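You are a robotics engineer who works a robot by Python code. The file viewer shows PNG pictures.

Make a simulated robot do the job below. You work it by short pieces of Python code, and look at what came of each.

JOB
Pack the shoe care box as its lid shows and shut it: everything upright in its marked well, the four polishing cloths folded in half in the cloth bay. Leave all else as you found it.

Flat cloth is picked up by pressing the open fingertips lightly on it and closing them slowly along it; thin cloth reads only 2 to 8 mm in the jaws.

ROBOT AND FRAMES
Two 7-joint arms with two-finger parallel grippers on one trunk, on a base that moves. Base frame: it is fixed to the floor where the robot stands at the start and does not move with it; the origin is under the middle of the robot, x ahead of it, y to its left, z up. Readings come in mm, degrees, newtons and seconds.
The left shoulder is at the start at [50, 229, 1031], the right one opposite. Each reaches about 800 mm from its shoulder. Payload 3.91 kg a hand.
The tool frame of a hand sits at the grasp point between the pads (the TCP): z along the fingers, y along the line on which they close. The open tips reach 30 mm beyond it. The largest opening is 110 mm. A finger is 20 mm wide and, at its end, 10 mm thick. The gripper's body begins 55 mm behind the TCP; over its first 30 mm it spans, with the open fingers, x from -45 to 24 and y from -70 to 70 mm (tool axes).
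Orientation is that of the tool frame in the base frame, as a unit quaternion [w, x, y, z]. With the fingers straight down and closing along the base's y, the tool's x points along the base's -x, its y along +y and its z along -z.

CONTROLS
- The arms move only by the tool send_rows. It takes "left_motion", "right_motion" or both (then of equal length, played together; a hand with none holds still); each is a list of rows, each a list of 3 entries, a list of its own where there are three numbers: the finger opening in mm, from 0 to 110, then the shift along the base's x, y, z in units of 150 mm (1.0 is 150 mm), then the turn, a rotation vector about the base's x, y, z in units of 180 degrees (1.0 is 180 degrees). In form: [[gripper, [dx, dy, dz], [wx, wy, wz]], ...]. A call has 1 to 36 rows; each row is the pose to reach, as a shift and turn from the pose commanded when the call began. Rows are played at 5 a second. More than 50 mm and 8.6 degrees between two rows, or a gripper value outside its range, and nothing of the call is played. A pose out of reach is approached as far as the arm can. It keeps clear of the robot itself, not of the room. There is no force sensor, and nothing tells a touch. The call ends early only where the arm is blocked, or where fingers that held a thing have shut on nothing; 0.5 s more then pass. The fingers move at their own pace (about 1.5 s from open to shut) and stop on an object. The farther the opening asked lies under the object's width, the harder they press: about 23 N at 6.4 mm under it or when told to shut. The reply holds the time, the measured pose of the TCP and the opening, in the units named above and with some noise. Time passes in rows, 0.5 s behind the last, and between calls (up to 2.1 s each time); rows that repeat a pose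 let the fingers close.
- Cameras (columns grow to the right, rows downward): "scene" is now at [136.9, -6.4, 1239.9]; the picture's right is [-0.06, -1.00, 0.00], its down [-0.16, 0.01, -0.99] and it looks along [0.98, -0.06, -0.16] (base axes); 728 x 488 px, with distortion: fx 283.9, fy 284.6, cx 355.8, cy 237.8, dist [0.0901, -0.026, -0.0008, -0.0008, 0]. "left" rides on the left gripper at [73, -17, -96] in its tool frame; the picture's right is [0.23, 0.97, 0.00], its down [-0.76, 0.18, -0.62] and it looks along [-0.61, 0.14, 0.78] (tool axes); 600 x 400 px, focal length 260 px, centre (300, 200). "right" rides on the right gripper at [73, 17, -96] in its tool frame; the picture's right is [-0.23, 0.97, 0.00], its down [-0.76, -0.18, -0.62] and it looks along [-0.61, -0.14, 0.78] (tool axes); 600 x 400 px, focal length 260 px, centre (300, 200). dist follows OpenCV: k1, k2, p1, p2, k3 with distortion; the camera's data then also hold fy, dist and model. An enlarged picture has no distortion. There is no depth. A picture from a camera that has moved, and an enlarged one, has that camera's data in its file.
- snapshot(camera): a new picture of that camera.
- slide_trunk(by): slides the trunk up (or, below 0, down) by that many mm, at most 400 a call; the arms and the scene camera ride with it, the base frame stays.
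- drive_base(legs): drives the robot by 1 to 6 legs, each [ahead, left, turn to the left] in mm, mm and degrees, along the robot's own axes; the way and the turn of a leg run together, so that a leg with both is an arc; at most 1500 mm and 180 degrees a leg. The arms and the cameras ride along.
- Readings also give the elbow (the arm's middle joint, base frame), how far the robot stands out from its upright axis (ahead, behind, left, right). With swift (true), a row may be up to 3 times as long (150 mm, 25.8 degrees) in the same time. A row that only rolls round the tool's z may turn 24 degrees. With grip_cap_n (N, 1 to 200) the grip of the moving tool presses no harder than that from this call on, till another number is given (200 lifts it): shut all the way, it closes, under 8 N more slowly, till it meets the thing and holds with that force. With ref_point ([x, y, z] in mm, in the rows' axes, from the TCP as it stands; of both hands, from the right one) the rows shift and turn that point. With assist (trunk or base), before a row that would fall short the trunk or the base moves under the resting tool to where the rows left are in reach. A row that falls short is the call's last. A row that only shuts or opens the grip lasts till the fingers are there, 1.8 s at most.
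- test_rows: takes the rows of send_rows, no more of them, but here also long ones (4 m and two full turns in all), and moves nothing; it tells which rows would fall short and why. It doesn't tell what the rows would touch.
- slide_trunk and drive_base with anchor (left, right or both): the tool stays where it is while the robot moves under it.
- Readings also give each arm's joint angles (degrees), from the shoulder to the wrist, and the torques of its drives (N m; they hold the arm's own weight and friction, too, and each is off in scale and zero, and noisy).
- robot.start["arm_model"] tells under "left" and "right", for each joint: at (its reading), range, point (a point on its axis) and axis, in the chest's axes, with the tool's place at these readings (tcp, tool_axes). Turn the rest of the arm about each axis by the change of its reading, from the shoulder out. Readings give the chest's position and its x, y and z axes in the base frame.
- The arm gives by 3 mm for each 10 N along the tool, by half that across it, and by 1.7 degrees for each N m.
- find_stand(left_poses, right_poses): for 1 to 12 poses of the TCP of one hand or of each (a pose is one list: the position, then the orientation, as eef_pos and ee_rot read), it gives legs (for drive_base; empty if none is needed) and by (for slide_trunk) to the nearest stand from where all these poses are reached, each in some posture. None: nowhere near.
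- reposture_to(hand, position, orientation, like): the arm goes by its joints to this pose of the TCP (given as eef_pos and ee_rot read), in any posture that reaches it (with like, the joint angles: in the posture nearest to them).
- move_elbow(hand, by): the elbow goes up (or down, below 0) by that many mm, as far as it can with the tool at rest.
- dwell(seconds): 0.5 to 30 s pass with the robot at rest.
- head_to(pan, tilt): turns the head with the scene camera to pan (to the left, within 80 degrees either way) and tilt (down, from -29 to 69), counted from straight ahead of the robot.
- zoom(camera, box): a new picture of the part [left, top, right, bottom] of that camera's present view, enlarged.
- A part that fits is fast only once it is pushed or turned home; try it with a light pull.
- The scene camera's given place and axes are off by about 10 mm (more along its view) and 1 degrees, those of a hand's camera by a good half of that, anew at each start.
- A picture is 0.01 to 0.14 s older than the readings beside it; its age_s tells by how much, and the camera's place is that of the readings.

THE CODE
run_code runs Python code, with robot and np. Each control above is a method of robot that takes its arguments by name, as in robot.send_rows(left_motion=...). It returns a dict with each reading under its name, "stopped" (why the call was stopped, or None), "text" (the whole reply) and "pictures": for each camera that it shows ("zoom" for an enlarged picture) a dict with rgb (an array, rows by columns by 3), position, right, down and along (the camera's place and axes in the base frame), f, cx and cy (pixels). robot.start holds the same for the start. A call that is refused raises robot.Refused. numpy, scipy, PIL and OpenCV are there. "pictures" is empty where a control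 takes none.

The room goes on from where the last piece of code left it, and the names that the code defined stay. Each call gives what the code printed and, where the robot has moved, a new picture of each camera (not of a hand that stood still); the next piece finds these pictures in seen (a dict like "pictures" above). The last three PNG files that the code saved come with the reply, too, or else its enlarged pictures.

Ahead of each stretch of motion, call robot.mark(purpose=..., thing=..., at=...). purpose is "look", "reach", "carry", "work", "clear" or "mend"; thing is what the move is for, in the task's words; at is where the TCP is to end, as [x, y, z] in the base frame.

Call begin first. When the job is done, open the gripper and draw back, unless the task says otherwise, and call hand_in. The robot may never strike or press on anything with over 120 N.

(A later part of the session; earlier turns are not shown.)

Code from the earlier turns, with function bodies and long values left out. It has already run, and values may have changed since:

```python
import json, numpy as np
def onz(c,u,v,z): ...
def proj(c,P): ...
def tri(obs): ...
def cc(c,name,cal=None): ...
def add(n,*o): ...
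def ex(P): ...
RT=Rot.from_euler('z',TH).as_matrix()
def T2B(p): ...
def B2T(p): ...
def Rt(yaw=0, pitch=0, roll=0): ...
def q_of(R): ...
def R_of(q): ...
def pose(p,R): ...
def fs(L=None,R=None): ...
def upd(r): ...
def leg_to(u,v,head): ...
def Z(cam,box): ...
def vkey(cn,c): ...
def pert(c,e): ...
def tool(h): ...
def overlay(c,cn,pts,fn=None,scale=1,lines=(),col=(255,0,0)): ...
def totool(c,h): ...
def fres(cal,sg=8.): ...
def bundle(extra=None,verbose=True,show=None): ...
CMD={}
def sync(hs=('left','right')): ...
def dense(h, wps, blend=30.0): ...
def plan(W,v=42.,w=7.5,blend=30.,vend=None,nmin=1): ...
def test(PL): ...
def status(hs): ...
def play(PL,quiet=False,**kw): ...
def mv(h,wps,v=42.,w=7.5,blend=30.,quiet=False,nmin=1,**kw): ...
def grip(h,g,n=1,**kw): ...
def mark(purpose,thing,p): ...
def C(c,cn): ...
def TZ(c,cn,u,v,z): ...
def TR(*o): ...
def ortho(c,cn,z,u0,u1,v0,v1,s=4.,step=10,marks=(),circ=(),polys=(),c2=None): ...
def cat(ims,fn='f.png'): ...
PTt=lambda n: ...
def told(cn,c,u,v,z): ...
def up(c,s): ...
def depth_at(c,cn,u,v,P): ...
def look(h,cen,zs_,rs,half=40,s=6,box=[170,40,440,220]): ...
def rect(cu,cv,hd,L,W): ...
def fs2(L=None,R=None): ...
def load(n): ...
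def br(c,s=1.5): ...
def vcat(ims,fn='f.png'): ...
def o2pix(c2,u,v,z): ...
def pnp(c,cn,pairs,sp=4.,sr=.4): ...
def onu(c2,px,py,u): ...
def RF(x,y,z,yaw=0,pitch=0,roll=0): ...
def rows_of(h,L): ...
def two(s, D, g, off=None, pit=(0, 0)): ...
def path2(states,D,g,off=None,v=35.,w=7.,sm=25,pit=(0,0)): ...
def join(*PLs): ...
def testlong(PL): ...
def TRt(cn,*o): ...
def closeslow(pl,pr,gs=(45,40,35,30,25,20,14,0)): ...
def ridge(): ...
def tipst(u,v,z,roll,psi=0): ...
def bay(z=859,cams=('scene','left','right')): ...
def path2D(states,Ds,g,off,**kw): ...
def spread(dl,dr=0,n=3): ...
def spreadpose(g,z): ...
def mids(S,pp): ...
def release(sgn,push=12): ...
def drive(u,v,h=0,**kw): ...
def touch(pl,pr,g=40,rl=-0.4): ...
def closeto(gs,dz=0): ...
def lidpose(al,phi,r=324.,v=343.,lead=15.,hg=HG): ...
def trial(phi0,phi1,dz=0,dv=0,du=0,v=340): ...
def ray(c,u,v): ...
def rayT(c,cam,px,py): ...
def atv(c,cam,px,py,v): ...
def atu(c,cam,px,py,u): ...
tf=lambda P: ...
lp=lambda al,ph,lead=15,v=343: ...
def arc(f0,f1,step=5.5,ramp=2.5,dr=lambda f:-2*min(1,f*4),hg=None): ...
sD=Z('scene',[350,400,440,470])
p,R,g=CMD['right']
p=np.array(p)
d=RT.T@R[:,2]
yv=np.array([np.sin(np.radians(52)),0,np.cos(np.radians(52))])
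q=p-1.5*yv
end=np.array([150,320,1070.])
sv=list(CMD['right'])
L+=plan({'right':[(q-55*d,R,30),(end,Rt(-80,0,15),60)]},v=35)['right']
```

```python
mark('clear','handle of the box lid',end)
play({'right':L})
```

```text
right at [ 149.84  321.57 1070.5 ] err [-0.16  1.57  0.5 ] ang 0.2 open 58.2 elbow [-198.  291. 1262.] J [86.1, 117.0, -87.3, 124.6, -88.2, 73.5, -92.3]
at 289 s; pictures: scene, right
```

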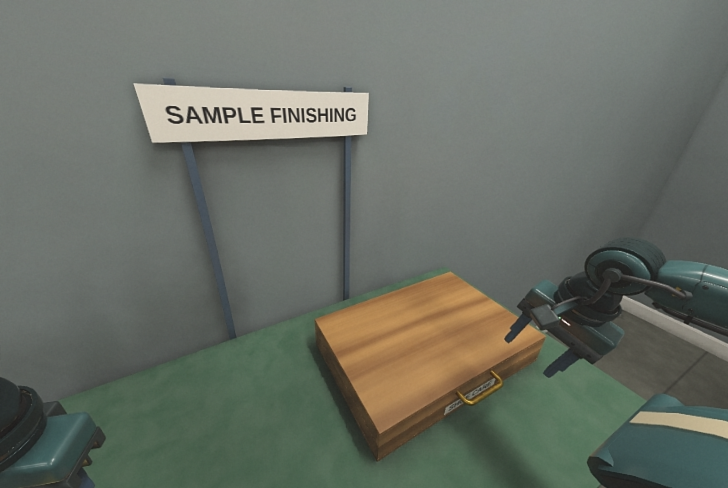

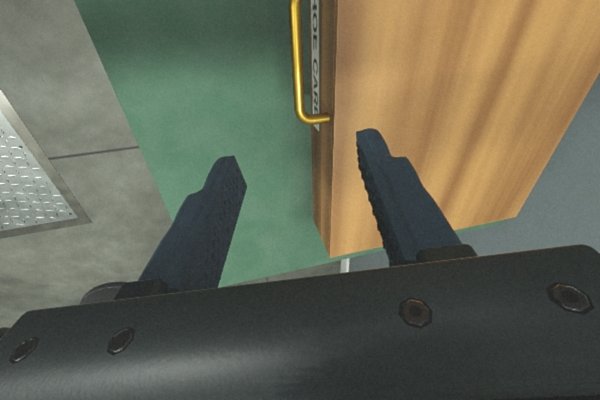

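```python
sD=Z('scene',[350,400,440,470]);sE=Z('scene',[300,260,570,470]);rC=Z('right',[260,0,440,270])
for px in((233,432),(252,238)): print(atu(sD,'scene',*px,212))
```

```text
[212.   581.79 852.21]
[212.   581.96 934.7 ]
at 289 s; pictures: 878_zoom.png, 879_zoom.png, 880_zoom.png
```

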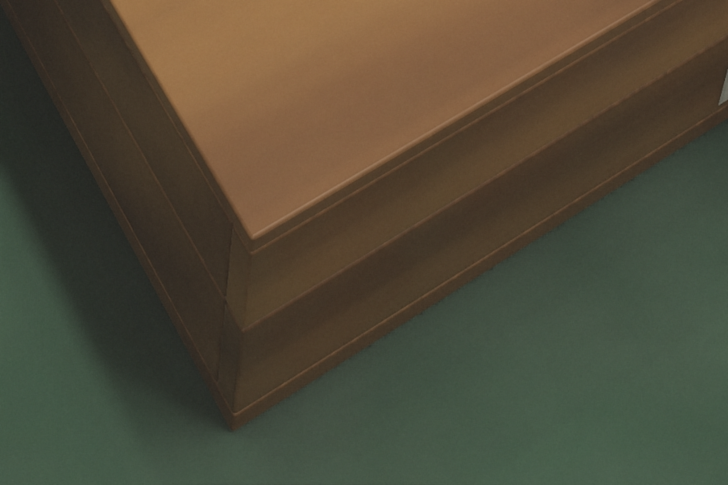

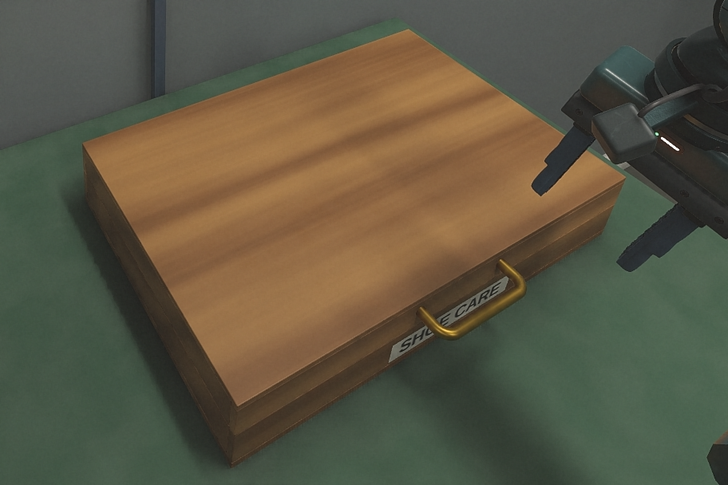

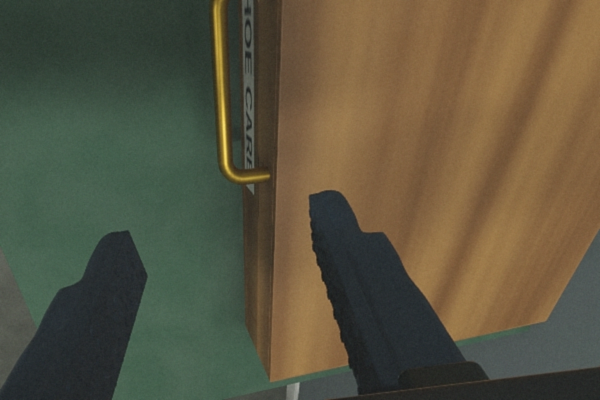

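Request:
hand_in()

```text
Handed in.
```

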